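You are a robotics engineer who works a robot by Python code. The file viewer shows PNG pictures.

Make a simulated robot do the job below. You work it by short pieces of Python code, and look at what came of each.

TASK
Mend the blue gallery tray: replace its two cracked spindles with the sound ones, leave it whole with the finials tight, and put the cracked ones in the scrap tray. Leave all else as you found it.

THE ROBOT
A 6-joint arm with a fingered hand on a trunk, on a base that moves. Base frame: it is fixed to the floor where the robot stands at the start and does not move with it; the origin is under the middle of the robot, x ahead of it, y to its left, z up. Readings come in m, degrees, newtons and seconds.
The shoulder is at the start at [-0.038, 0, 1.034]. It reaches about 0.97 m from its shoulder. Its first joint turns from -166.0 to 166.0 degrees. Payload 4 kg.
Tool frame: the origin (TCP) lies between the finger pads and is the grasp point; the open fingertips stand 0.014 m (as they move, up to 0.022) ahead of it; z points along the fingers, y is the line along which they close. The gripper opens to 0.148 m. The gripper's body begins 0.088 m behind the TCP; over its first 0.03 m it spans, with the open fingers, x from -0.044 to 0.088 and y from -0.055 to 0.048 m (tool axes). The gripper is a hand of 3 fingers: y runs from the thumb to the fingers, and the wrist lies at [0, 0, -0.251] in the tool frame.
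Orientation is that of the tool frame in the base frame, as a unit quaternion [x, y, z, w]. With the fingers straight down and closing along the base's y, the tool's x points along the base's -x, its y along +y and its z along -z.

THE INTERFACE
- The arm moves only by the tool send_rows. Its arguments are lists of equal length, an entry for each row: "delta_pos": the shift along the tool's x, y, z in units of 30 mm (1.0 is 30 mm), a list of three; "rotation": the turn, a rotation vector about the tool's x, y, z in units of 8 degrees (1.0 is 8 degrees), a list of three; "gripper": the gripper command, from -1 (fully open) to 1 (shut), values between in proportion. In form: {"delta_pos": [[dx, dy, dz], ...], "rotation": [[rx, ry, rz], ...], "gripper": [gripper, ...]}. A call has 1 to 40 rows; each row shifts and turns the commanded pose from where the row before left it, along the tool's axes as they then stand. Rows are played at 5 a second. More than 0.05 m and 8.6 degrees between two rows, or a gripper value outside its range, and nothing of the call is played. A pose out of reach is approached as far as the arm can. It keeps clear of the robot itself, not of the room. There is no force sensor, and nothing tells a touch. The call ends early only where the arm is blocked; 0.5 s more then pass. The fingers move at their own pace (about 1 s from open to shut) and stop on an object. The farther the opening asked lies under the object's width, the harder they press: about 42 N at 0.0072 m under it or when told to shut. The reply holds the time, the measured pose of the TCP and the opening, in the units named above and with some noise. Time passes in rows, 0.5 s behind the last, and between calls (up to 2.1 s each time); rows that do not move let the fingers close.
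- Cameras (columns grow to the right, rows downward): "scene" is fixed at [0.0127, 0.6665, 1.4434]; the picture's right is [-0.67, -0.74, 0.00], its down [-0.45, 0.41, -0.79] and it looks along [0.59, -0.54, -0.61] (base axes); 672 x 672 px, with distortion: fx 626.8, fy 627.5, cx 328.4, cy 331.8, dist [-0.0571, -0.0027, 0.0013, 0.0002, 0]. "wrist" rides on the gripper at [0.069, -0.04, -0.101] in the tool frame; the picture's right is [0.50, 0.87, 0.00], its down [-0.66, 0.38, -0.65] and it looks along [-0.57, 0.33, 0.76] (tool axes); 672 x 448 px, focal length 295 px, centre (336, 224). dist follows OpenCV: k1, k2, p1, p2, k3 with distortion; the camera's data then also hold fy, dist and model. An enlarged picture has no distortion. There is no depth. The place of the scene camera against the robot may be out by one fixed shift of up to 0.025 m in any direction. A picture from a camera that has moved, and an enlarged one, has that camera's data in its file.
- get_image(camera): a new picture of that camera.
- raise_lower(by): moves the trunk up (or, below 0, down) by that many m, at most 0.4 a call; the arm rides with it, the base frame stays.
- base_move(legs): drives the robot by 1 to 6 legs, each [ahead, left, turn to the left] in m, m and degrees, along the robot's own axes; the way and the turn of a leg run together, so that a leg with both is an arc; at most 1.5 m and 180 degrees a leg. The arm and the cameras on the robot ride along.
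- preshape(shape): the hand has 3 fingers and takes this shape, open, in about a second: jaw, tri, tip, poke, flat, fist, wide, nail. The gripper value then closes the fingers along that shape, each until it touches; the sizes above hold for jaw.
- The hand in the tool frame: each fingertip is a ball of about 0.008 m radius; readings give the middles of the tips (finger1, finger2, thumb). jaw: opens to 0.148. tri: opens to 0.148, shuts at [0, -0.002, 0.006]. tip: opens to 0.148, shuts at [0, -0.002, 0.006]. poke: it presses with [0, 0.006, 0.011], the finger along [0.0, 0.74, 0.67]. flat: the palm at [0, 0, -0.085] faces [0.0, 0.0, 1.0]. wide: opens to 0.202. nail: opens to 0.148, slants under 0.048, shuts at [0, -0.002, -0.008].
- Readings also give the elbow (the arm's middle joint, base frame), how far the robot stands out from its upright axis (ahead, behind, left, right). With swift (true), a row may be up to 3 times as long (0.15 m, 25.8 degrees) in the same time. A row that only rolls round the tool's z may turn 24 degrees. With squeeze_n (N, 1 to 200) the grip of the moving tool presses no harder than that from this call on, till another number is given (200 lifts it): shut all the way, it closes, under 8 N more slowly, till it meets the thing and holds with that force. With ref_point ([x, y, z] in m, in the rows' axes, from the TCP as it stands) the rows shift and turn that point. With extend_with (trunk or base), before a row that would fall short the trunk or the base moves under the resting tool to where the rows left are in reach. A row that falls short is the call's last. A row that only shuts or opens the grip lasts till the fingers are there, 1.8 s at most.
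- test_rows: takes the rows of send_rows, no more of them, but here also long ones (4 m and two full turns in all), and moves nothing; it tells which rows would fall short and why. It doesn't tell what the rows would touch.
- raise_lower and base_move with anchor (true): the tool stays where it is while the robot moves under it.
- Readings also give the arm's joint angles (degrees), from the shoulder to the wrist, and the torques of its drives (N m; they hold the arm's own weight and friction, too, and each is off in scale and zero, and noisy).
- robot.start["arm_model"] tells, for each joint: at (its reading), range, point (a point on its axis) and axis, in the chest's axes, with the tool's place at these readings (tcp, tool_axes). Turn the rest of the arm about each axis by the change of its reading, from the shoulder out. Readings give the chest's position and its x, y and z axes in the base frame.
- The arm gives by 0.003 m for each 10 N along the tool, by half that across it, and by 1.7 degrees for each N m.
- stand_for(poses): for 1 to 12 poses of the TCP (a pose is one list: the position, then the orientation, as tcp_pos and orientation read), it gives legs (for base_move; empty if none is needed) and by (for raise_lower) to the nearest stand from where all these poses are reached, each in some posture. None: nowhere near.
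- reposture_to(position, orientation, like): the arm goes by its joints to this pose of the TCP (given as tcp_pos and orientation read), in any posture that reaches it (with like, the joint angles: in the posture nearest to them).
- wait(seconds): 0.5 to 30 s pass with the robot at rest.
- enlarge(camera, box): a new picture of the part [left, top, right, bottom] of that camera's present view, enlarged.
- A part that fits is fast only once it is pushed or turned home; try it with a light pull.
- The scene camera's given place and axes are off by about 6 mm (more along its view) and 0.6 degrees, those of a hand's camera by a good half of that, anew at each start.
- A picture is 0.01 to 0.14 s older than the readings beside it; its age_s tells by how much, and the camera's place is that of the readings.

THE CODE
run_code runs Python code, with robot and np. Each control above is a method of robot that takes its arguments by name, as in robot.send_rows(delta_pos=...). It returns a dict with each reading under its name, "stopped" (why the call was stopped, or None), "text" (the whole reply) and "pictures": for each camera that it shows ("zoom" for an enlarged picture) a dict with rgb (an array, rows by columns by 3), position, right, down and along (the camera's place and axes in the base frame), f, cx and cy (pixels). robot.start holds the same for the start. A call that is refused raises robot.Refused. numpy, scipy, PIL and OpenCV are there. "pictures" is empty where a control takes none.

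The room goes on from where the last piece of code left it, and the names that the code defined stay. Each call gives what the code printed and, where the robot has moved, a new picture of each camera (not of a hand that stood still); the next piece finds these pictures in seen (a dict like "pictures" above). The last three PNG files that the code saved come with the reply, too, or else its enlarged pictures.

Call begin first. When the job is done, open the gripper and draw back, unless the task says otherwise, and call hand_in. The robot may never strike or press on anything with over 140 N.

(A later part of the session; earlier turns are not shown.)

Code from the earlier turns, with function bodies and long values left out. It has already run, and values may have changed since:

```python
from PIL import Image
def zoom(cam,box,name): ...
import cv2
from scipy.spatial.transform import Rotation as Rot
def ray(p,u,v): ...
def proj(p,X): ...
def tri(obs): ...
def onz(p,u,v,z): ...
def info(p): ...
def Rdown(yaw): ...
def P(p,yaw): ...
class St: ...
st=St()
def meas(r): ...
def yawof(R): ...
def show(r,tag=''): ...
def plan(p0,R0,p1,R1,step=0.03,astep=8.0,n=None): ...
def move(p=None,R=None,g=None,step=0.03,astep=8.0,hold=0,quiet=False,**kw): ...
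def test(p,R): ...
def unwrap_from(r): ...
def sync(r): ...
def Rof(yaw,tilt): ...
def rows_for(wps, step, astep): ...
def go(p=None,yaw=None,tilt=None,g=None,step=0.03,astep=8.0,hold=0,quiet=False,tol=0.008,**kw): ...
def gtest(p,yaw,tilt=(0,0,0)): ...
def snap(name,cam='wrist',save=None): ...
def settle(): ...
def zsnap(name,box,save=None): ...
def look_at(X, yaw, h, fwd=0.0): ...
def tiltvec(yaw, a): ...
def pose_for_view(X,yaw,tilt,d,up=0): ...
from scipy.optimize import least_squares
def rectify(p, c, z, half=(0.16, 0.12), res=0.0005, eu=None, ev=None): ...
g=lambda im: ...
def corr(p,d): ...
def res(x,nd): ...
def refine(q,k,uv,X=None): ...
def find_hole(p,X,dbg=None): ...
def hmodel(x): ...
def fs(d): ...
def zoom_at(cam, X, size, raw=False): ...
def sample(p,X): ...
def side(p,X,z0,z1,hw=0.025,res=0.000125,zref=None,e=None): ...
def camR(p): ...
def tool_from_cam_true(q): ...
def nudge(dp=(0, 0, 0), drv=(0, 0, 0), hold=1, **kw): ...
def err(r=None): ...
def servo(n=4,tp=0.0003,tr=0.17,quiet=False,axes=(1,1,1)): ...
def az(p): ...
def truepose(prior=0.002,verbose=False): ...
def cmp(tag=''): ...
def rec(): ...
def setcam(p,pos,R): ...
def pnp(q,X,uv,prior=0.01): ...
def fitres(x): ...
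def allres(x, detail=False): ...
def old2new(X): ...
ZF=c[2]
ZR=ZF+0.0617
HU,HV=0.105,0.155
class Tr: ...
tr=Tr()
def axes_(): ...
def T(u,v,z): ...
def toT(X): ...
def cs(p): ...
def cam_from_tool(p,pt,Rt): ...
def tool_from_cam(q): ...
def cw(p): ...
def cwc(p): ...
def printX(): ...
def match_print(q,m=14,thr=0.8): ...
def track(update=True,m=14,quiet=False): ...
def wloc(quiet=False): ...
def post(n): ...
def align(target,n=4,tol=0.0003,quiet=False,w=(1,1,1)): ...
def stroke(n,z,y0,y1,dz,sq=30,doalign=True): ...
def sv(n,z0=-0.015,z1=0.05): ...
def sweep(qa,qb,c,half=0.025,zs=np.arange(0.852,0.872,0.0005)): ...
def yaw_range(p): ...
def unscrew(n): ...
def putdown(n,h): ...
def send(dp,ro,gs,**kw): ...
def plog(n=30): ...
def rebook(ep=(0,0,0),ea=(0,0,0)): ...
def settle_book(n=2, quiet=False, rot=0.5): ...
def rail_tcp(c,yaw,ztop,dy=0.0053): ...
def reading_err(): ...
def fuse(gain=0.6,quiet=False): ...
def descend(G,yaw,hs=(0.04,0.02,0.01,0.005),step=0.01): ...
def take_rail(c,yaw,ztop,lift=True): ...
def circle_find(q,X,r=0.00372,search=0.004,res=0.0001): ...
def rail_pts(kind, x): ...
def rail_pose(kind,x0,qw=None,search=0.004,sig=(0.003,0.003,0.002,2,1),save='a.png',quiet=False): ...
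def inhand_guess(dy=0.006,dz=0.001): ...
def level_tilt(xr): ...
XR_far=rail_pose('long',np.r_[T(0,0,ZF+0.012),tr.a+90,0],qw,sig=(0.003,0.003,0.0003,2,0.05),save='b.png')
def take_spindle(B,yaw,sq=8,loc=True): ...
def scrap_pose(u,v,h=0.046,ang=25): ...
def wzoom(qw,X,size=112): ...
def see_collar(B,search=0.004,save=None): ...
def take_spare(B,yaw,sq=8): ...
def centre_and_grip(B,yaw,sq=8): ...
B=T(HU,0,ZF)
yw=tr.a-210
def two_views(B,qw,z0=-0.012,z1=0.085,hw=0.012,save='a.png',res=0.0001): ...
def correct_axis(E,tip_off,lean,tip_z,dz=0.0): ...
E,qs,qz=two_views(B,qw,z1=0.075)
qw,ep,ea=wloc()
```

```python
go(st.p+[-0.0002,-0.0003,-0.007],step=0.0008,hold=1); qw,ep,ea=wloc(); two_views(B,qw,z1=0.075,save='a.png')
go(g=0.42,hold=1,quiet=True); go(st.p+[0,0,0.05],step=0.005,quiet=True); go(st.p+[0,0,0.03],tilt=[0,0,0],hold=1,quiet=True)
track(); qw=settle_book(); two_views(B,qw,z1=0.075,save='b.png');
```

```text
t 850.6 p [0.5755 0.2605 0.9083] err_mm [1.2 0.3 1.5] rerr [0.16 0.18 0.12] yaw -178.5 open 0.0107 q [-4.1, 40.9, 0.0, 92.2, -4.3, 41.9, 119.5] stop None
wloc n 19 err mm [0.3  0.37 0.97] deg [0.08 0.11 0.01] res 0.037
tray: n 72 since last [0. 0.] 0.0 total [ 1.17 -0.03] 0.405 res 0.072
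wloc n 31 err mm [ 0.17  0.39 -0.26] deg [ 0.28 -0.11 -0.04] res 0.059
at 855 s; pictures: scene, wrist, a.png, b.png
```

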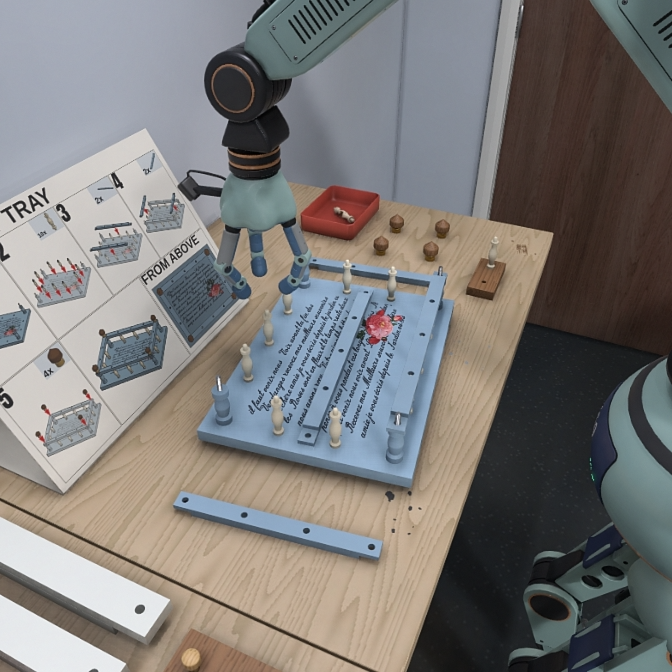

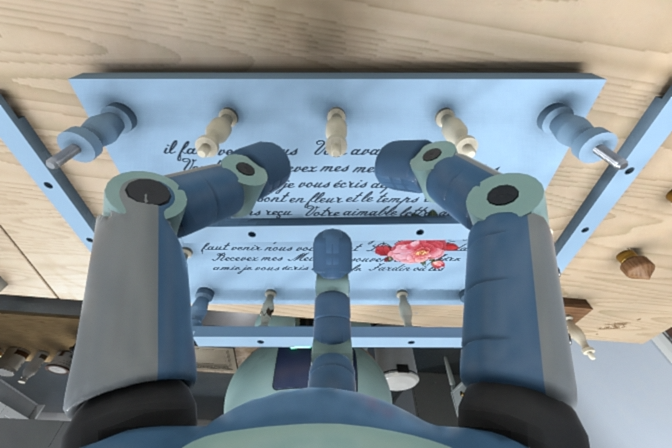

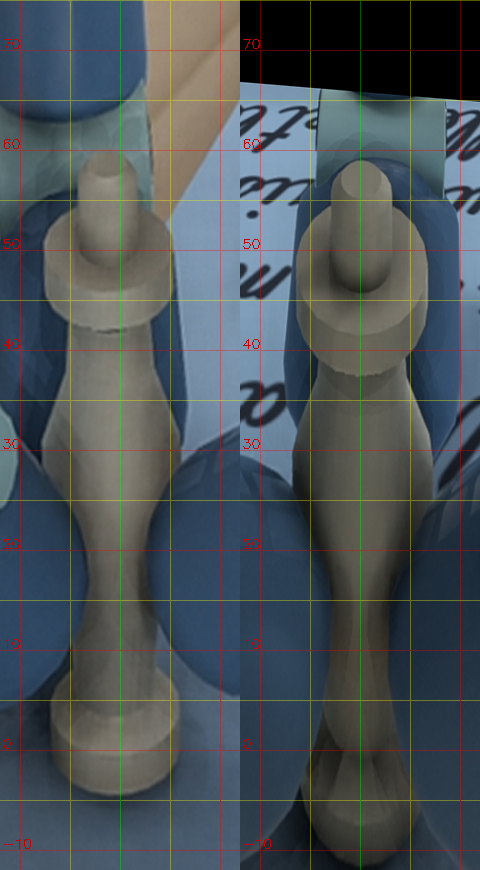

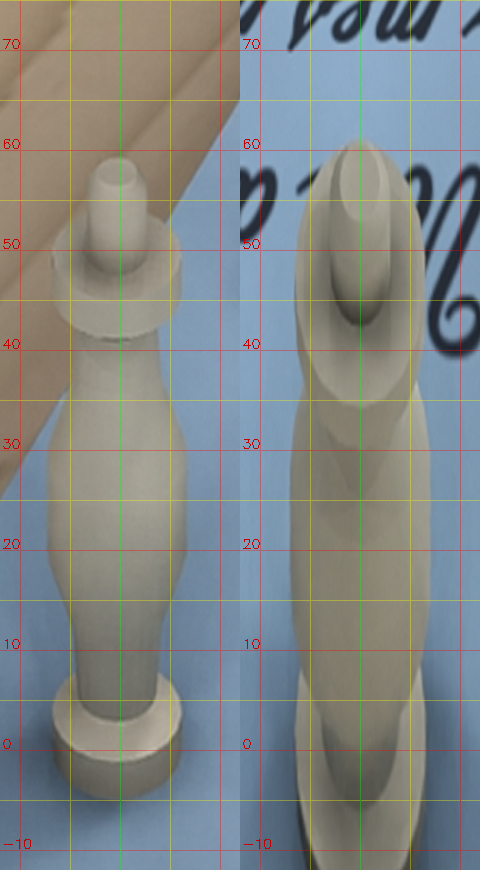

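```python
def pick_rail_low(kind,xr,yaw_ref,zsurf,sq=3.5,g0=0.2):
    # xr: rail pose; yaw_ref: approximate hand yaw
    yaw=xr[3]+180*np.round((yaw_ref-xr[3])/180)
    G=rail_tcp(xr[:3],yaw,zsurf+0.0122,dy=0.006)
    go([G[0],G[1],1.0],yaw=yaw,tilt=[0,0,0],g=g0,quiet=True)
    for h,stp in ((0.06,0.02),(0.02,0.008),(0.008,0.004),(0.003,0.002)):
        go(G+[0,0,h],yaw=yaw,tilt=[0,0,0],step=stp,hold=1,quiet=True)
        q,ep,ea=wloc()
        if ep is None:
            # locate by the rail's own holes
            qw=cwc(robot.get_image(camera='wrist')['pictures']['wrist']); X=rail_pts(kind,xr); Xs=[];uv=[]
            for Xi in X:
                u,v=proj(qw,Xi)[0]
                if (Xi-qw['position'])@qw['along']>0.03 and 15<u<657 and 15<v<433:
                    Y,fr,_=circle_find(wzoom(qw,Xi),Xi,search=0.004)
                    if fr>0.8: Xs.append(Xi); uv.append(proj(qw,Y)[0])
            e,a=reading_err()
            if len(Xs)>=2:
                def f(d):
                    qq=cam_from_tool(qw,st.p+d[:3],Rot.from_rotvec(d[3:],degrees=True)*st.R); qq['cx']=qw['cx'];qq['cy']=qw['cy']
                    return np.r_[(proj(qq,np.array(Xs))-np.array(uv)).ravel()/0.2,(d[:3]-e)/0.0007,(d[3:]-a)/0.1]
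                d=least_squares(f,np.r_[e,a],x_scale=[1e-3]*3+[0.1]*3).x; print('  holes',len(Xs),np.round(d[:3]*1000,2),np.round(d[3:],2),'read',np.round(e*1000,1)); rebook(d[:3],d[3:]*0.5)
            else: print('  read only',np.round(e*1000,1)); rebook(e*0.5,a*0.3)
        else: rebook(ep,ea*0.5)
    go(G,yaw=yaw,tilt=[0,0,0],step=0.001,hold=1); wloc(quiet=True)
    r=go(g=1,hold=10,squeeze_n=sq,quiet=True); print(r['opening'],r['fingertips'])
    r=go(st.p+[0,0,0.006],step=0.001,hold=2); print(r['fingertips'])
pick_rail_low('long',XR_far,tr.a-90,ZF)
qw,ep,ea=wloc()
xr=rail_pose('long',np.r_[XR_far[:3]+[0,0,0.006],XR_far[3],0],qw,search=0.005)
```

```text
wloc n 41 err mm [ 1.11 -0.14  1.1 ] deg [ 0.03 -0.13 -0.01] res 0.069
wloc n 29 err mm [-0.32 -0.13 -1.62] deg [-0.05 -0.12 -0.06] res 0.101
wloc n 22 err mm [ 0.29 -0.87 -0.19] deg [-0.05 -0.06 -0.03] res 0.054
wloc n 19 err mm [0.31 0.51 0.26] deg [-0.02 -0.1  -0.02] res 0.134
 t 864.2 p [0.4892 0.2079 0.8929] err_mm [-0.4 -0.3  0.6] rerr [-0.11 -0.2  -0.11] yaw -57.5 open 0.06 q [-2.0, 32.5, 0.0, 114.4, -0.5, 27.9, -6.5] stop None
0.0262 [[0.0129, 0.0094, 0.0051], [-0.0153, 0.0101, 0.0054], [-0.001, -0.0233, 0.0068]]
 t 869.5 p [0.4891 0.2077 0.8975] err_mm [-0.5 -0.5 -0.8] rerr [-0.11 -0.2  -0.11] yaw -57.5 open 0.0267 q [-2.0, 31.8, 0.0, 114.4, -0.6, 28.5, -6.4] stop None
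[[0.0129, 0.0094, 0.0051], [-0.0168, 0.0092, 0.0042], [0.0003, -0.0244, 0.006]]
wloc n 25 err mm [-0.05  0.56  0.56] deg [-0.08 -0.05 -0.05] res 0.112
rail obs [('s2', 0.07), ('s3', 0.05), ('s4', 0.05), ('w1', 0.05), ('w2', 0.02)] T [-0.0005 -0.0004  0.8957] az-a 91.46 slope -0.40
at 870 s; pictures: scene, wrist, a.png
```

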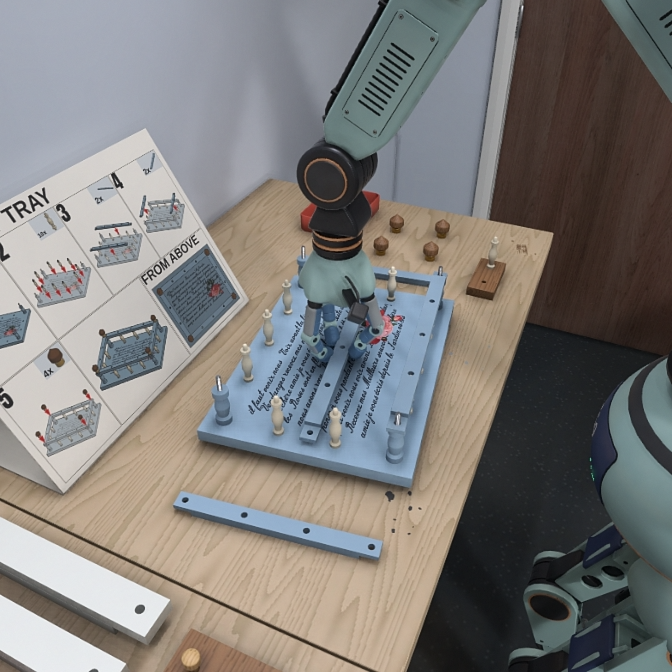

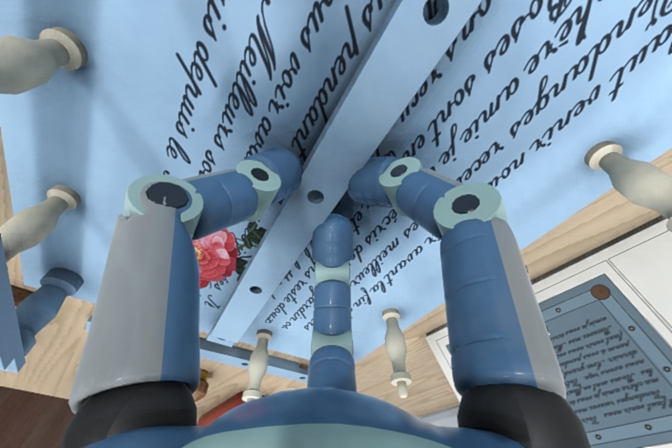

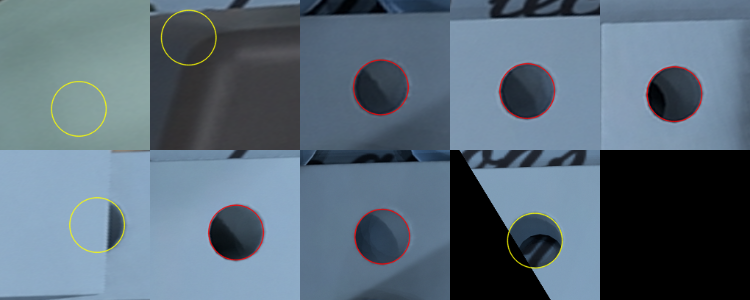

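```python
def rail_move(xr,target,roll=0.0,step=0.01,hold=2):
    # rigid move that takes the rail from pose xr to pose target
    a=np.radians(xr[3]); d=np.array([np.cos(a),np.sin(a),0]); n=np.array([-np.sin(a),np.cos(a),0])
    Rr=Rot.from_rotvec([0,0,target[3]-xr[3]],degrees=True)*Rot.from_rotvec(n*(xr[4]-target[4])+d*roll,degrees=True)
    newp=np.array(target[:3])+Rr.apply(st.p-xr[:3]); Rn=Rr*st.R
    yaw=st.yaw+target[3]-xr[3]; tl=(Rn*Rdown(yaw).inv()).as_rotvec(degrees=True)
    return go(newp,yaw=yaw,tilt=tl,step=step,astep=2,hold=hold,quiet=True)
def rail_check(kind,x,target=None,search=0.004,save='a.png'):
    qw,ep,ea=wloc(quiet=True); x=rail_pose(kind,x,qw,search=search,save=save,quiet=(target is not None))
    if target is not None:
        D=rail_pts(kind,x)-rail_pts(kind,target); U,V=axes_()
        print('  ends off mm (u,v,z):',[np.round(np.array([e@U,e@V,e[2]])*1000,2).tolist() for e in (D[0],D[-1])],'top z %.1f'%((x[2]-ZR)*1000),'hand err',None if ep is None else np.round(ep*1000,1))
    return x
def end_view(x,half,save='b.png'):
    a=np.radians(x[3]); d=np.array([np.cos(a),np.sin(a),0]); X=x[:3]+d*half+[0,0,half*np.radians(x[4])]
    q=zoom_at('scene',X,112); im=side(q,X,X[2]-0.03,X[2]+0.015,hw=0.02,res=0.00007,e=np.array([-d[1],d[0],0])); Image.fromarray(im).save(save)
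t=xr.copy(); t[2]=ZR+0.035; rail_move(xr,t,step=0.008); xr=t
t=np.r_[T(HU,0,ZR+0.035),tr.a+90,0]; rail_move(xr,t,step=0.012); xr=rail_check('long',t,t)
rail_move(xr,t); xr=rail_check('long',t,t); end_view(xr,0.165)
```

```text
ends off mm (u,v,z): [[1.13, 1.1, -1.15], [-1.86, 1.08, 0.32]] top z 34.6 hand err [-0.7  1.1 -0.2]
  ends off mm (u,v,z): [[-0.24, -0.61, -0.47], [-0.46, -0.61, 0.31]] top z 34.9 hand err [-0.7  0.5 -0.2]
at 875 s; pictures: scene, wrist, a.png, b.png
```

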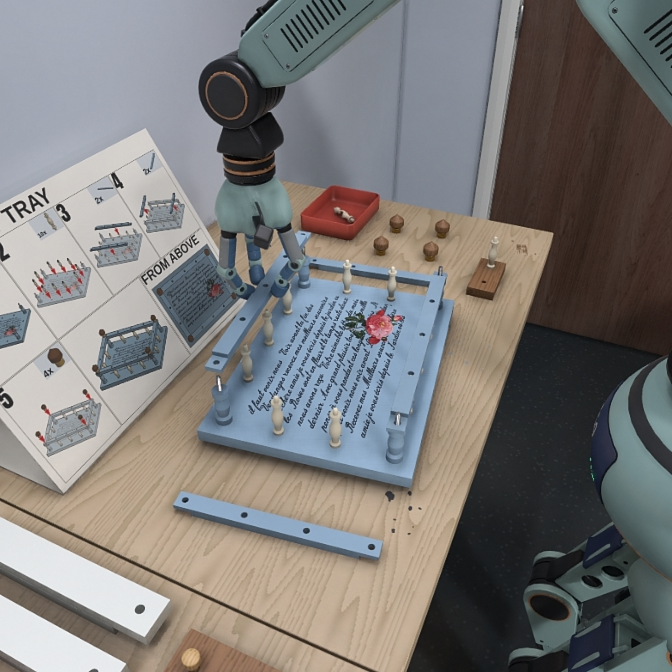

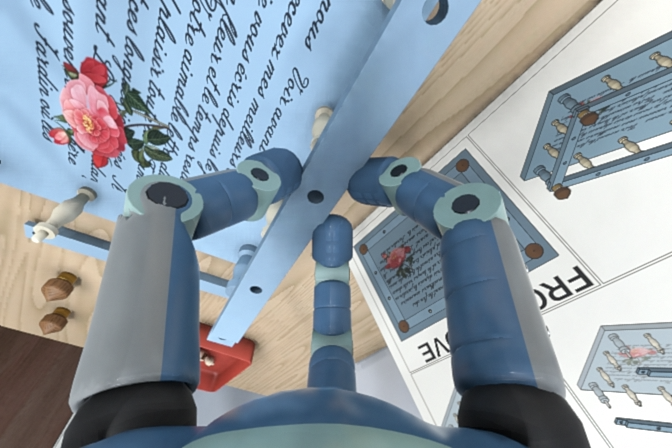

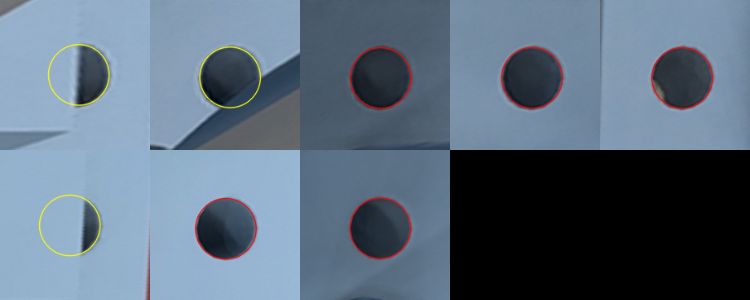

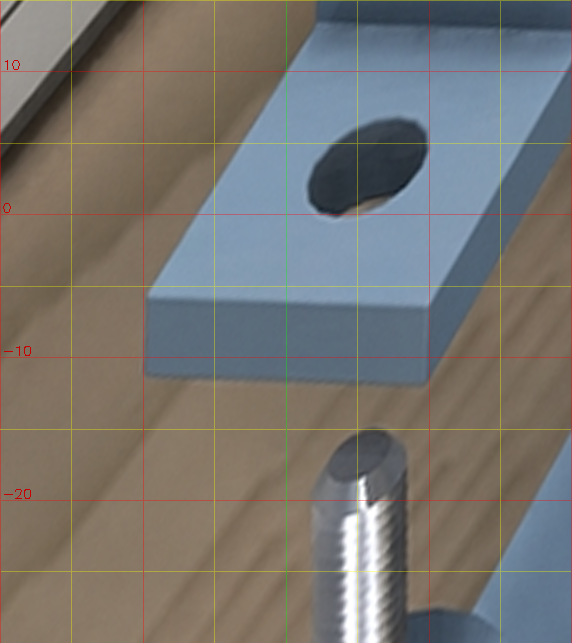

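```python
t=np.r_[T(HU,0,ZR+0.027),tr.a+90,0]; rail_move(xr,t,roll=2.2,step=0.002); xr=rail_check('long',t,t)
def worst(kind,x,t): D=rail_pts(kind,x)-rail_pts(kind,t); return np.linalg.norm(D[:,:2],axis=1).max()
t=np.r_[T(HU,0,ZR+0.0235),tr.a+90,0]
for i in range(4):
    rail_move(xr,t,step=0.001); xr=rail_check('long',t,t)
    if worst('long',xr,t)<0.0007: break
end_view(xr,0.165)
```

```text
ends off mm (u,v,z): [[-1.32, -0.92, 1.07], [0.14, -0.93, -1.21]] top z 26.9 hand err [-1.  -0.4  0.3]
  ends off mm (u,v,z): [[0.88, -0.09, -0.29], [-0.75, -0.09, 0.18]] top z 23.4 hand err [-0.8 -0.5  0. ]
  ends off mm (u,v,z): [[-0.44, 0.16, -0.63], [0.5, 0.16, 0.24]] top z 23.3 hand err [-0.6 -0.5 -0.6]
at 879 s; pictures: scene, wrist, a.png, b.png
```

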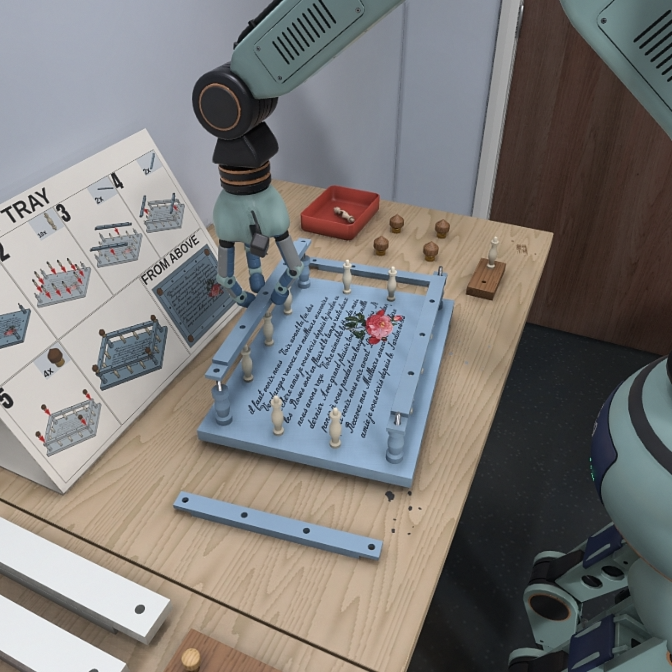

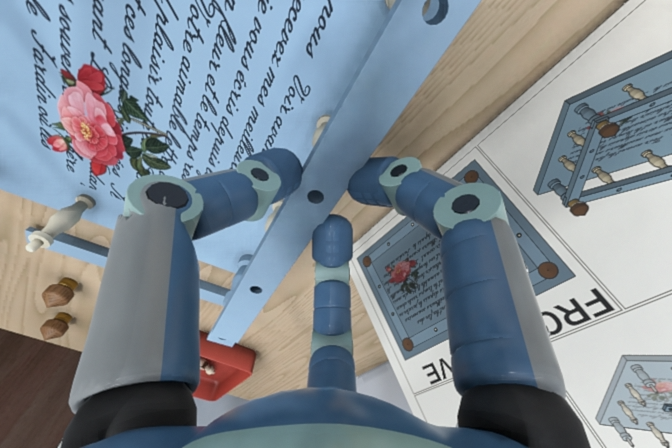

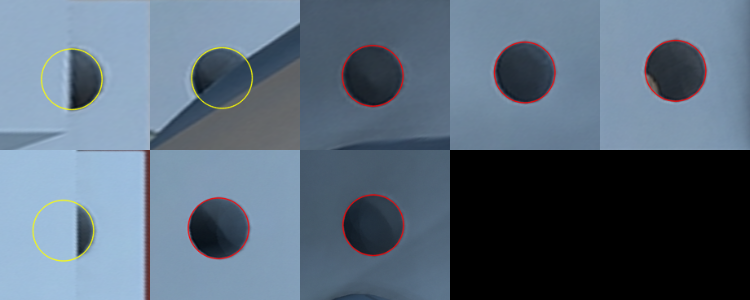

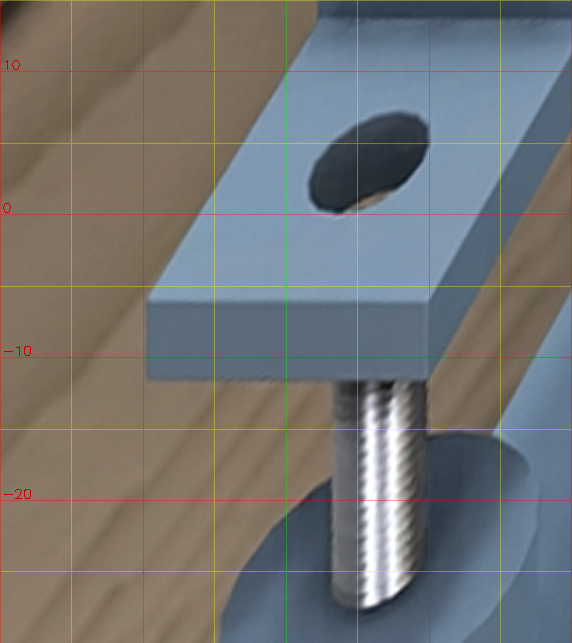

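```python
for dz in (0.005,0.006):
    go(st.p-[0,0,dz],step=0.0008,hold=1,quiet=True); t[2]-=dz; xr=rail_check('long',t,t)
track()
Image.fromarray(zoom_at('scene',T(HU,0,ZR-0.01),200)['rgb']).save('b.png')
```

```text
ends off mm (u,v,z): [[-0.22, -0.35, -0.28], [0.89, -0.35, 0.18]] top z 18.4 hand err [-0.4 -0.5  0.1]
  ends off mm (u,v,z): [[-0.55, 0.54, -0.23], [0.28, 0.54, 0.98]] top z 12.9 hand err [-0.9 -0.3 -0.1]
tray: n 99 since last [-0.   -0.01] 0.015 total [ 1.17 -0.04] 0.419 res 0.065
at 882 s; pictures: scene, wrist, a.png, b.png
```

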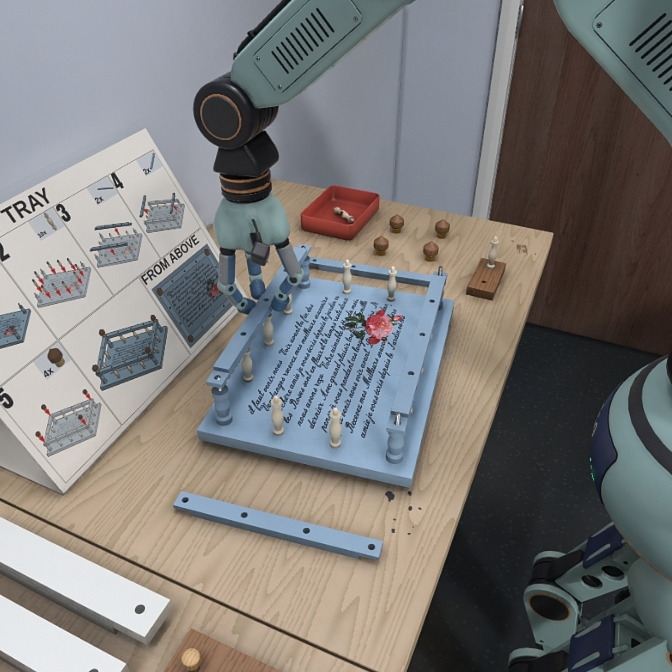

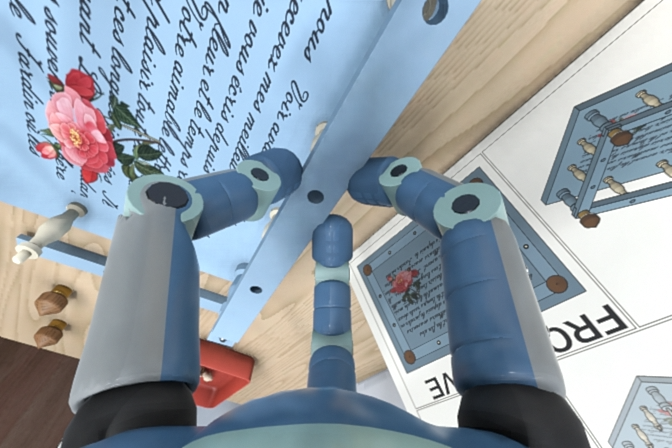

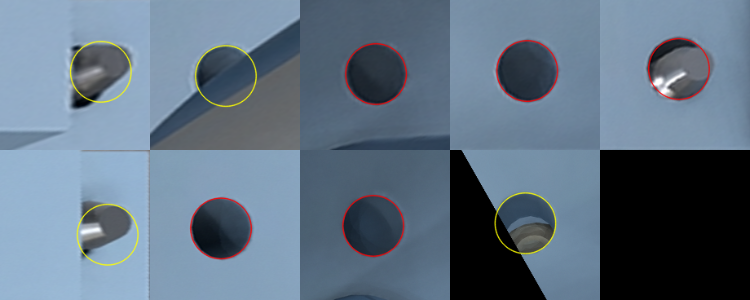

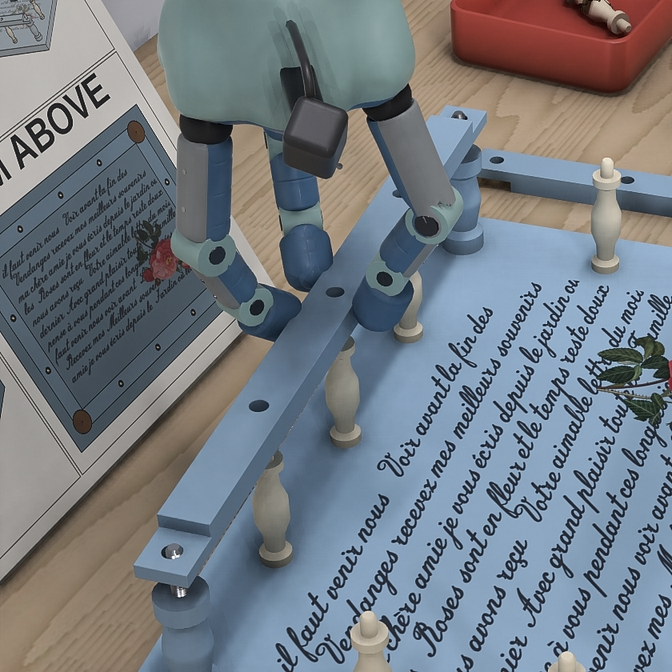

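```python
for dz in (0.0065,0.0065):
    go(st.p-[0,0,dz],step=0.0008,hold=1,quiet=True); t[2]-=dz; xr=rail_check('long',t,t)
print(st.last['fingertips'])
Image.fromarray(zoom_at('scene',T(HU,0,ZR-0.01),200)['rgb']).save('b.png')
```

```text
ends off mm (u,v,z): [[-0.23, 0.31, 0.21], [0.68, 0.31, 0.91]] top z 6.6 hand err [-0.8 -0.   0.7]
  ends off mm (u,v,z): [[-0.21, 1.09, 2.13], [0.36, 1.08, 1.7]] top z 1.4 hand err [-0.9  0.1  1.2]
[[0.0129, 0.0094, 0.0051], [-0.0168, 0.0092, 0.0042], [0.0003, -0.0244, 0.006]]
at 886 s; pictures: scene, wrist, a.png, b.png
```

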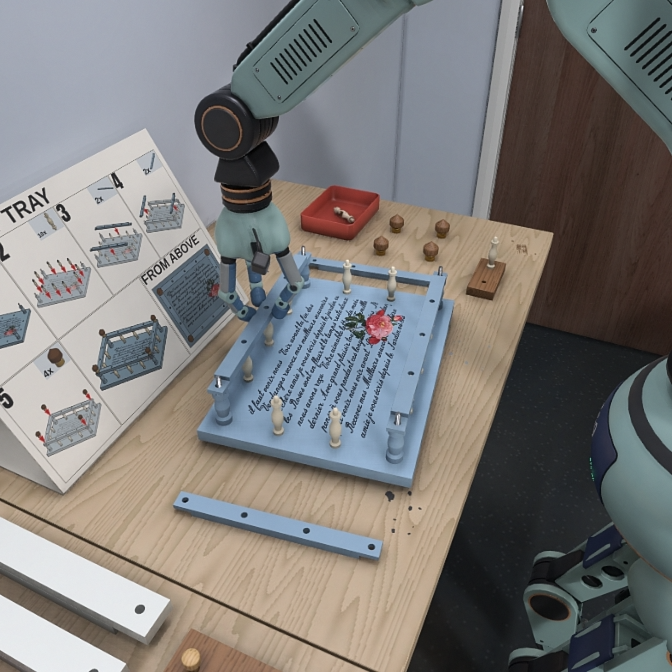

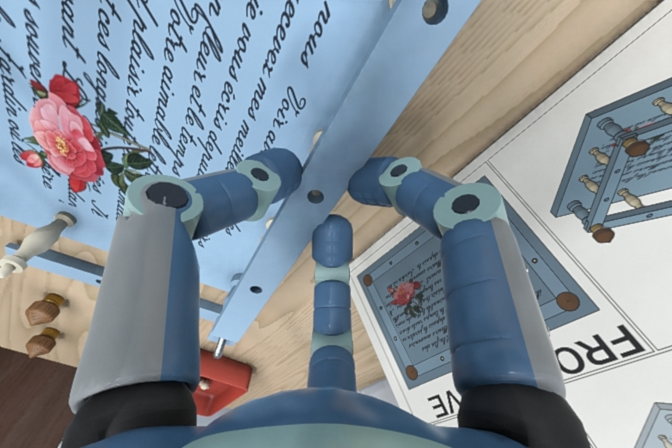

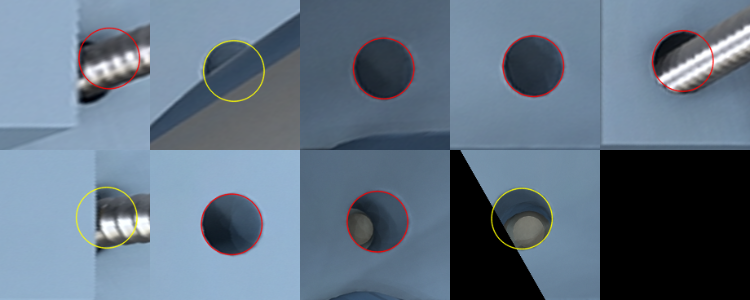

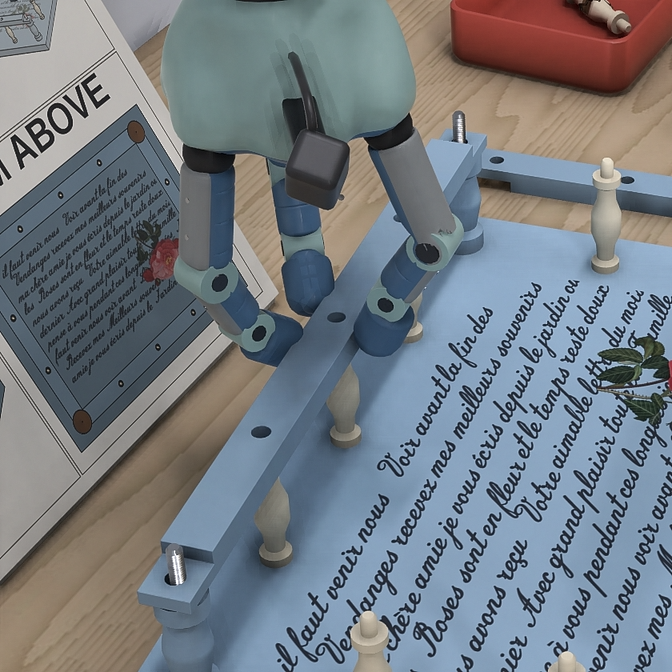

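```python
go(st.p-[0,0,0.0015],step=0.0008,hold=1,quiet=True)
go(g=0.2,hold=1,quiet=True); go(st.p+[0,0,0.02],step=0.005,quiet=True); go([st.p[0],st.p[1],1.0],tilt=[0,0,0],hold=1,quiet=True)
track(); settle_book()
t=np.r_[T(HU,0,ZR),tr.a+90,0]; xr=rail_check('long',t,t,search=0.002)
Image.fromarray(zoom_at('scene',T(HU,0,ZR-0.01),200)['rgb']).save('b.png')
```

```text
tray: n 99 since last [-0.  0.] -0.002 total [ 1.16 -0.04] 0.417 res 0.067
wloc n 43 err mm [-1.61 -1.08  0.04] deg [-0.16  0.43  0.22] res 0.079
  ends off mm (u,v,z): [[-0.8, 0.87, -0.21], [0.04, 0.87, 0.45]] top z 0.1 hand err [-0.1  0.1 -0.2]
at 891 s; pictures: scene, wrist, a.png, b.png
```

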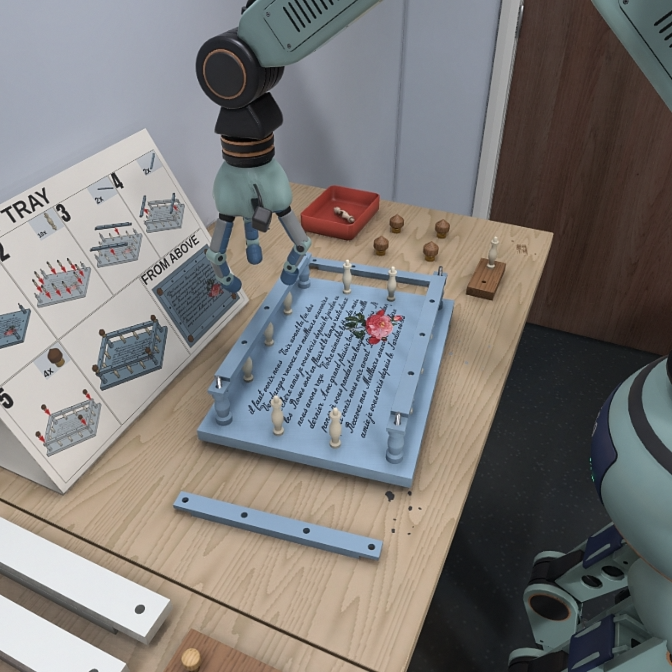

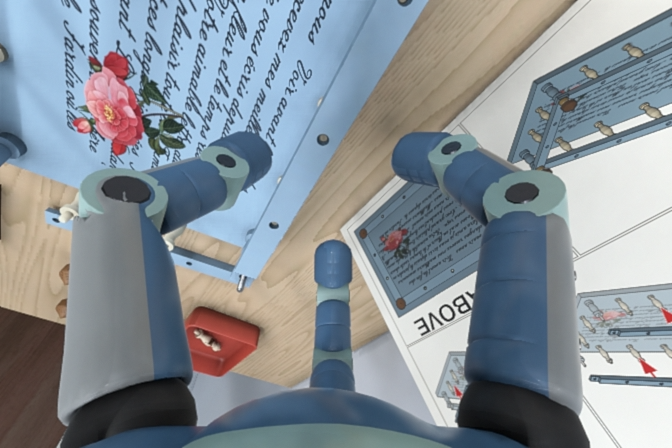

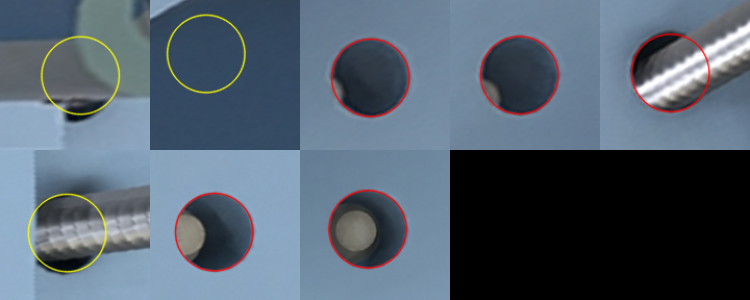

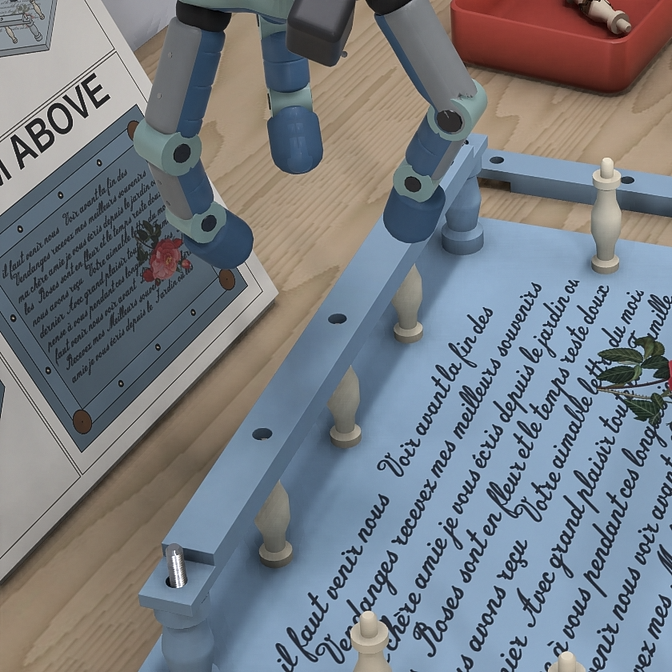

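```python
def take_rail(c,yaw,ztop,lift=True,sq=3.5):
    G=rail_tcp(c,yaw,ztop-0.001,dy=0.006)
    go([G[0],G[1],1.02],yaw=yaw,tilt=[0,0,0],g=0.15,quiet=True)
    for h,stp in ((0.05,0.02),(0.015,0.01),(0.004,0.005)):
        go(G+[0,0,h],yaw=yaw,tilt=[0,0,0],step=stp,hold=1,quiet=True)
        q,ep,ea=wloc()
        if ep is None: fuse(0.6)
        else: rebook(ep,ea*0.5)
    go(G,yaw=yaw,tilt=[0,0,0],step=0.002,hold=1); wloc()
    r=go(g=1,hold=10,squeeze_n=sq,quiet=True); print(r['opening'],r['fingertips'])
    if lift:
        r=go(st.p+[0,0,0.005],step=0.001,hold=1); print(r['fingertips']); wloc(); track()
take_rail(T(-HU,0,0),tr.a-90,ZR)
t=np.r_[T(-HU,0,ZR+0.005),tr.a+90,0]; xr=rail_check('long',t,t)
```

```text
wloc n 75 err mm [-0.15  0.22  1.68] deg [ 0.03  0.03 -0.08] res 0.055
wloc n 72 err mm [ 0.67 -1.24 -0.76] deg [ 0.04  0.02 -0.1 ] res 0.047
wloc n 68 err mm [ 0.27  0.97 -0.25] deg [ 0.   -0.01  0.39] res 0.068
 t 896.6 p [0.3983 0.1511 0.9401] err_mm [-1.3 -1.1 -0.7] rerr [ 0.   -0.    0.42] yaw -58.2 open 0.0615 q [0.1, 16.6, 0.0, 134.4, 0.1, 23.8, -8.4] stop None
wloc n 66 err mm [-0.38 -0.78 -0.44] deg [ 0.02 -0.05  0.36] res 0.063
0.0206 [[0.0064, 0.0086, 0.0065], [-0.0168, 0.0098, 0.0049], [0.0006, -0.0222, 0.0057]]
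 t 901.5 p [0.399  0.1537 0.9457] err_mm [-0.6  1.5 -0.1] rerr [ 0.04 -0.16 -0.1 ] yaw -58.7 open 0.0206 q [-0.1, 15.9, 0.0, 134.2, 0.0, 24.7, -7.7] stop None
[[0.0064, 0.0086, 0.0065], [-0.0168, 0.0098, 0.0049], [0.0003, -0.0236, 0.0053]]
wloc n 58 err mm [-0.02  0.49 -0.18] deg [ 0.07 -0.09 -0.06] res 0.056
tray: n 97 since last [-0. -0.] -0.001 total [ 1.16 -0.04] 0.416 res 0.065
  ends off mm (u,v,z): [[-0.97, -0.54, -2.61], [-0.88, -0.59, 2.92]] top z 5.2 hand err [-0.   0.5 -0.2]
at 902 s; pictures: scene, wrist, a.png
```

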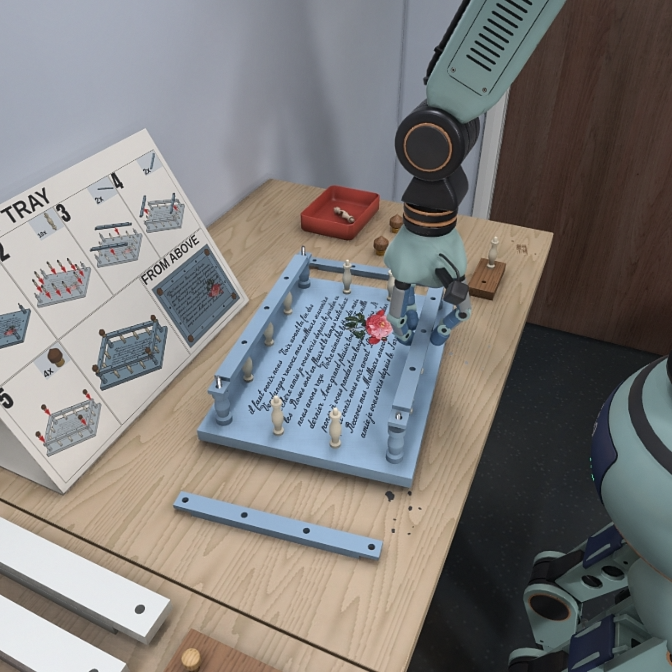

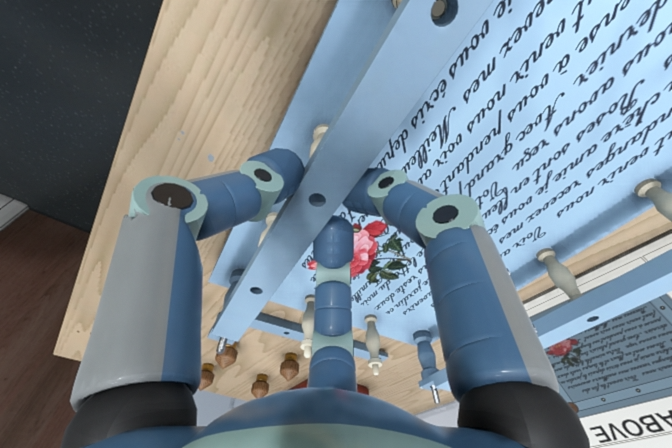

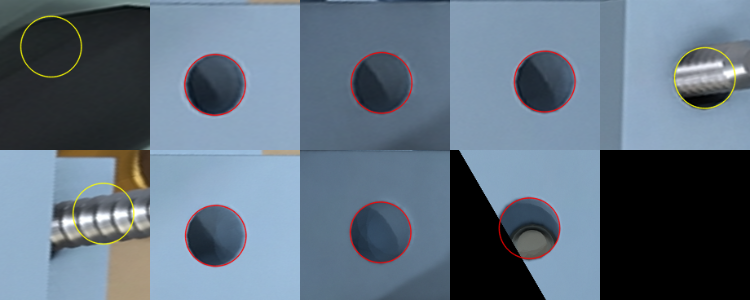

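```python
t=np.r_[T(-HU,0,ZR+0.007),tr.a+90,0]; rail_move(xr,t,step=0.001); xr=rail_check('long',t,t)
for dz in (0.009,0.011):
    go(st.p+[0,0,dz],step=0.0012,hold=1,quiet=True); t[2]+=dz; xr=rail_check('long',np.r_[t[:3],xr[3:]],t)
go(st.p+[0,0,0.015],step=0.004,hold=1,quiet=True); t[2]+=0.015; xr=rail_check('long',np.r_[t[:3],xr[3:]],t)
t=np.r_[T(0,0,t[2]),tr.a+90,0]; rail_move(xr,t,step=0.012); xr=rail_check('long',t,t); print(st.last['fingertips'])
```

```text
ends off mm (u,v,z): [[-0.9, -0.59, -0.79], [-1.02, -0.6, 1.06]] top z 7.1 hand err [-0.2 -0.5 -0.2]
  ends off mm (u,v,z): [[0.39, 0.03, -1.17], [0.71, 0.02, 1.9]] top z 16.4 hand err [ 0.9  0.8 -0.2]
  ends off mm (u,v,z): [[-1.06, -0.43, -1.48], [-0.77, -0.44, 1.66]] top z 27.1 hand err [-0.2 -0.3 -0.4]
  ends off mm (u,v,z): [[-0.65, 0.2, -1.5], [-0.55, 0.18, 1.89]] top z 42.2 hand err [-0.1  0.3 -0.6]
  ends off mm (u,v,z): [[-1.31, -0.16, -0.57], [-1.67, -0.17, 0.79]] top z 42.1 hand err [-1.6 -0.4 -0.1]
[[0.0052, 0.0086, 0.0061], [-0.0168, 0.0098, 0.0049], [-0.0005, -0.0226, 0.0068]]
at 910 s; pictures: scene, wrist, a.png
```

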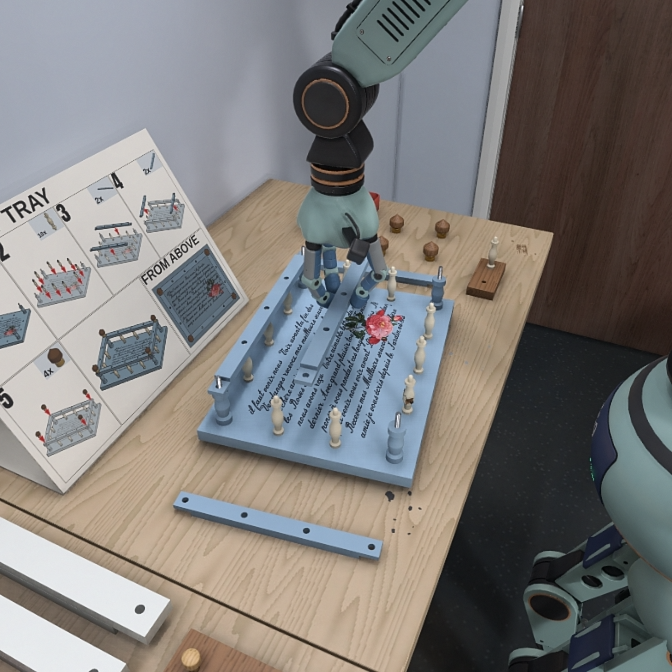

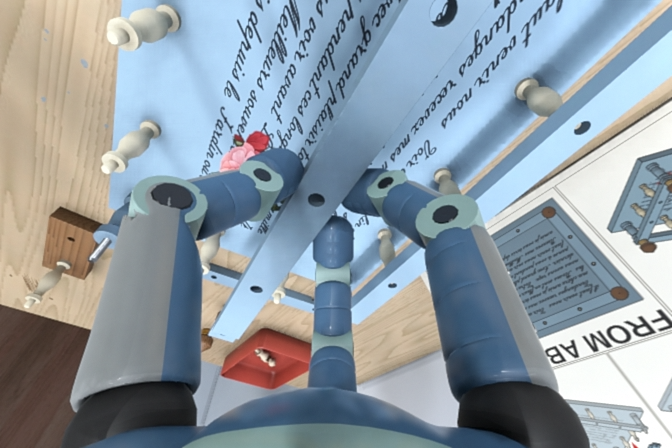

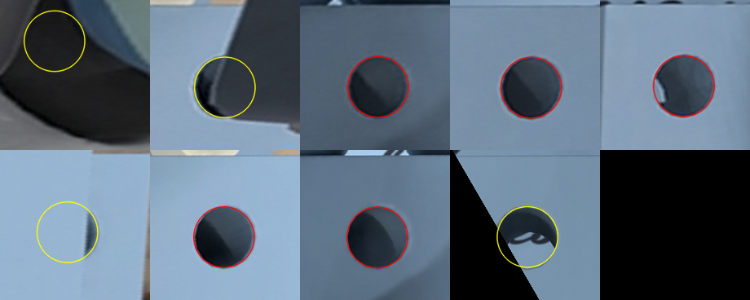

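```python
settle_book()
G=np.array([st.p[0],st.p[1],ZF+0.0145])+0.001*axes_()[0]
go(G+[0,0,0.05],step=0.01,quiet=True); go(G+[0,0,0.008],step=0.008,hold=1,quiet=True); settle_book()
r=go(G,step=0.0015,hold=1); wloc()
go(g=0.3,hold=1,quiet=True); go(st.p+[0,0,0.02],step=0.005,quiet=True); go([st.p[0],st.p[1],1.0],tilt=[0,0,0],hold=1,quiet=True)
track(); qw=settle_book()
XR_near=rail_pose('long',np.r_[T(0,0,ZF+0.012),tr.a+90,0],qw,search=0.005,sig=(0.003,0.003,0.0003,2,0.05),save='b.png')
SPUV={'N+':(-HU,HV/2),'N0':(-HU,0),'N-':(-HU,-HV/2),'F+':(HU,HV/2),'F0':(HU,0),'F-':(HU,-HV/2),'L+':(HU/3,HV),'L-':(-HU/3,HV),'R+':(HU/3,-HV),'R-':(-HU/3,-HV)}
def spindle_sheet(save='a.png',qw=None):
    ims=[]
    for n,(u,v) in SPUV.items():
        X=T(u,v,ZF); q=zoom_at('scene',X+[0,0,0.03],112) if qw is None else wzoom(qw,X+[0,0,0.03],150)
        im=side(q,X,ZF-0.008,ZF+0.066,hw=0.009,res=0.00014); cv2.putText(im,n,(40,15),0,0.6,(0,0,0),2); ims.append(im)
    Image.fromarray(np.hstack(ims)).save(save)
spindle_sheet()
```

```text
wloc n 24 err mm [-1.62 -0.39 -0.12] deg [ 0.04  0.06 -0.16] res 0.068
wloc n 26 err mm [ 1.4  -0.43  1.01] deg [ 0.11  0.   -0.05] res 0.119
 t 914.9 p [0.4885 0.2088 0.8942] err_mm [-1.   0.6  1.6] rerr [ 0.06 -0.04 -0.03] yaw -58.7 open 0.0211 q [-2.8, 32.5, 0.0, 114.3, -3.8, 28.0, -1.5] stop None
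wloc n 23 err mm [0.11 0.71 1.13] deg [-0.01  0.12  0.02] res 0.093
tray: n 73 since last [-0.  0.] -0.006 total [ 1.16 -0.04] 0.41 res 0.07
wloc n 56 err mm [-0.38  1.29 -0.72] deg [ 0.15 -0.15  0.01] res 0.061
rail obs [('s2', 0.04), ('w2', 0.02)] T [-0.0005  0.0016  0.89  ] az-a 90.00 slope 0.00
at 919 s; pictures: scene, wrist, b.png, a.png
```

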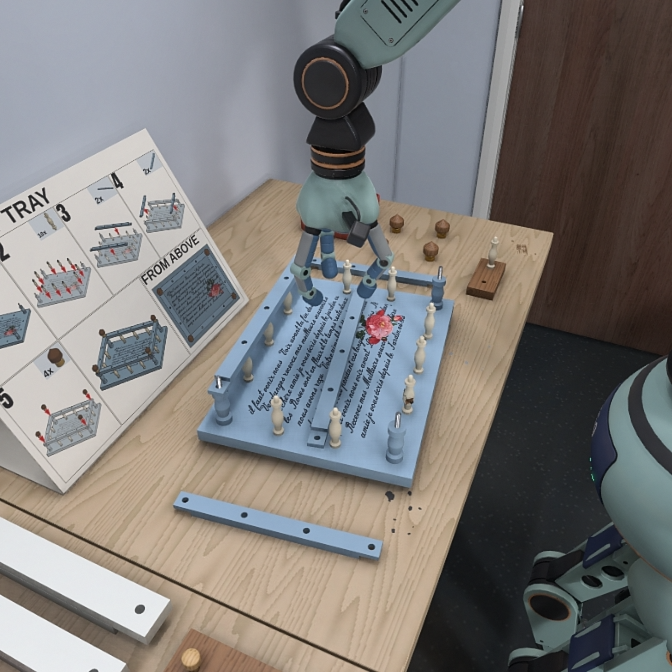

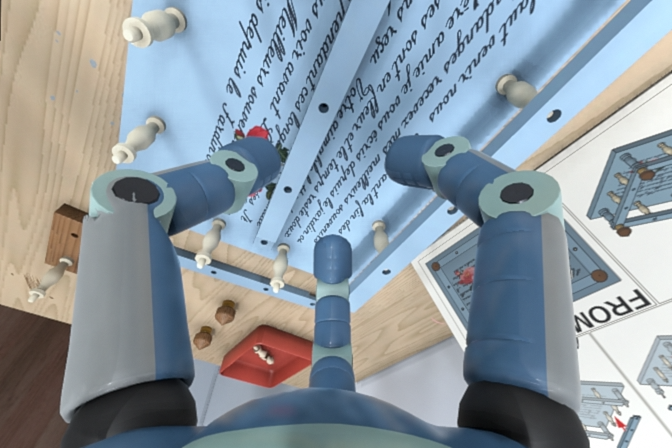

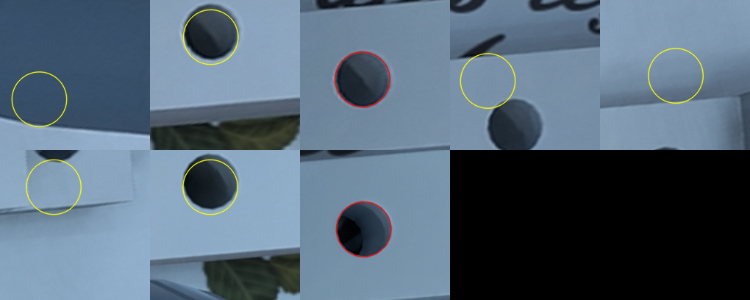

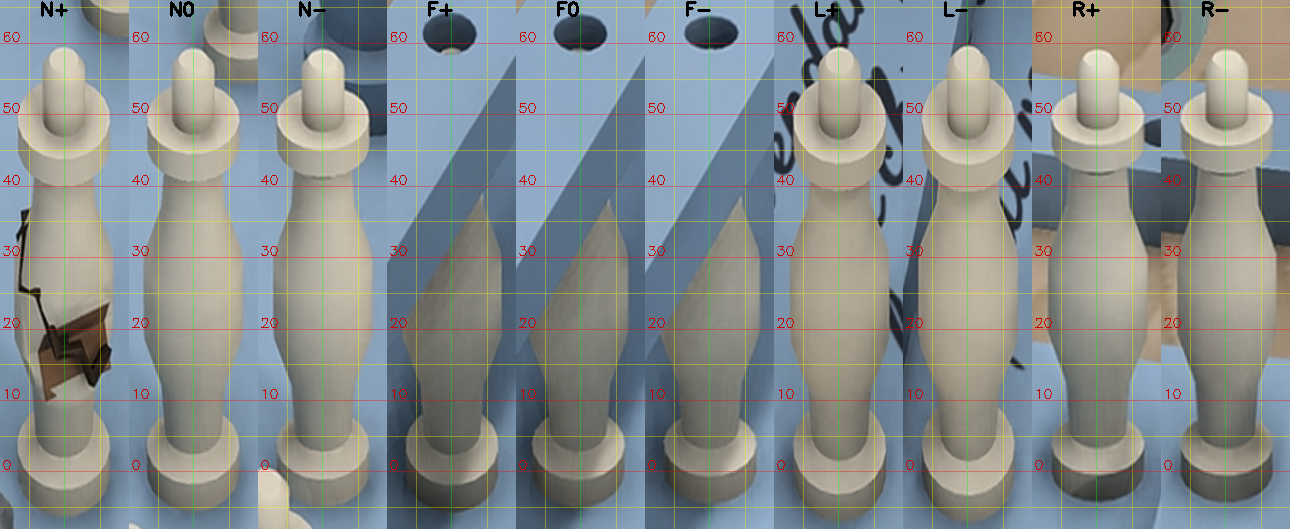

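```python
XR_near=rail_pose('long',np.r_[XR_near[:3],tr.a+94.4,0],qw,search=0.003,sig=(0.003,0.003,0.0003,2,0.05),save='b.png')
B=T(-HU,HV/2,ZF)
take_spindle(B,tr.a-90)
r=go(st.p+[0,0,0.005],step=0.001,hold=1,quiet=True); r=go(st.p+[0,0,0.013],step=0.002,hold=1); print(r['fingertips']); track()
Image.fromarray(zoom_at('scene',B+[0,0,0.03],112)['rgb']).save('a.png')
```

```text
rail obs [('s1', 0.12), ('s2', 0.02), ('s3', 0.04), ('s4', 0.05), ('w0', 0.15), ('w1', 0.05), ('w2', 0.07)] T [-0.0005  0.0016  0.89  ] az-a 94.81 slope 0.01
wloc n 36 err mm [ 0.19 -0.69 -0.71] deg [-0.29 -0.17 -0.04] res 0.046
wloc n 35 err mm [-1.41 -0.35  0.65] deg [-0.25 -0.19 -0.11] res 0.065
wloc n 33 err mm [ 0.78 -0.13  0.41] deg [ 0.08  0.24 -0.09] res 0.057
 t 924.6 p [0.3538 0.2168 0.9085] err_mm [-0.3  1.6 -0.6] rerr [ 0.17  0.3  -0.09] yaw -58.7 open 0.0443 q [-12.9, 21.4, 0.0, 135.8, -3.2, 18.0, 8.1] stop None
wloc n 33 err mm [-0.07  0.72 -0.89] deg [ 0.08  0.16 -0.06] res 0.051
0.0094 [[0.0115, 0.0067, 0.0046], [-0.0119, 0.0056, 0.0064], [0.0006, -0.0099, 0.0054]]
 t 930.6 p [0.3541 0.2154 0.9277] err_mm [0.  0.2 0.6] rerr [ 0.17  0.3  -0.09] yaw -58.7 open 0.0094 q [-12.9, 18.3, 0.0, 135.7, -2.7, 21.2, 7.6] stop None
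[[0.0115, 0.0067, 0.0046], [-0.012, 0.007, 0.0062], [0.0006, -0.0099, 0.0054]]
tray: n 66 since last [0.01 0.03] 0.001 total [ 1.16 -0.01] 0.412 res 0.071
at 931 s; pictures: scene, wrist, b.png, a.png
```

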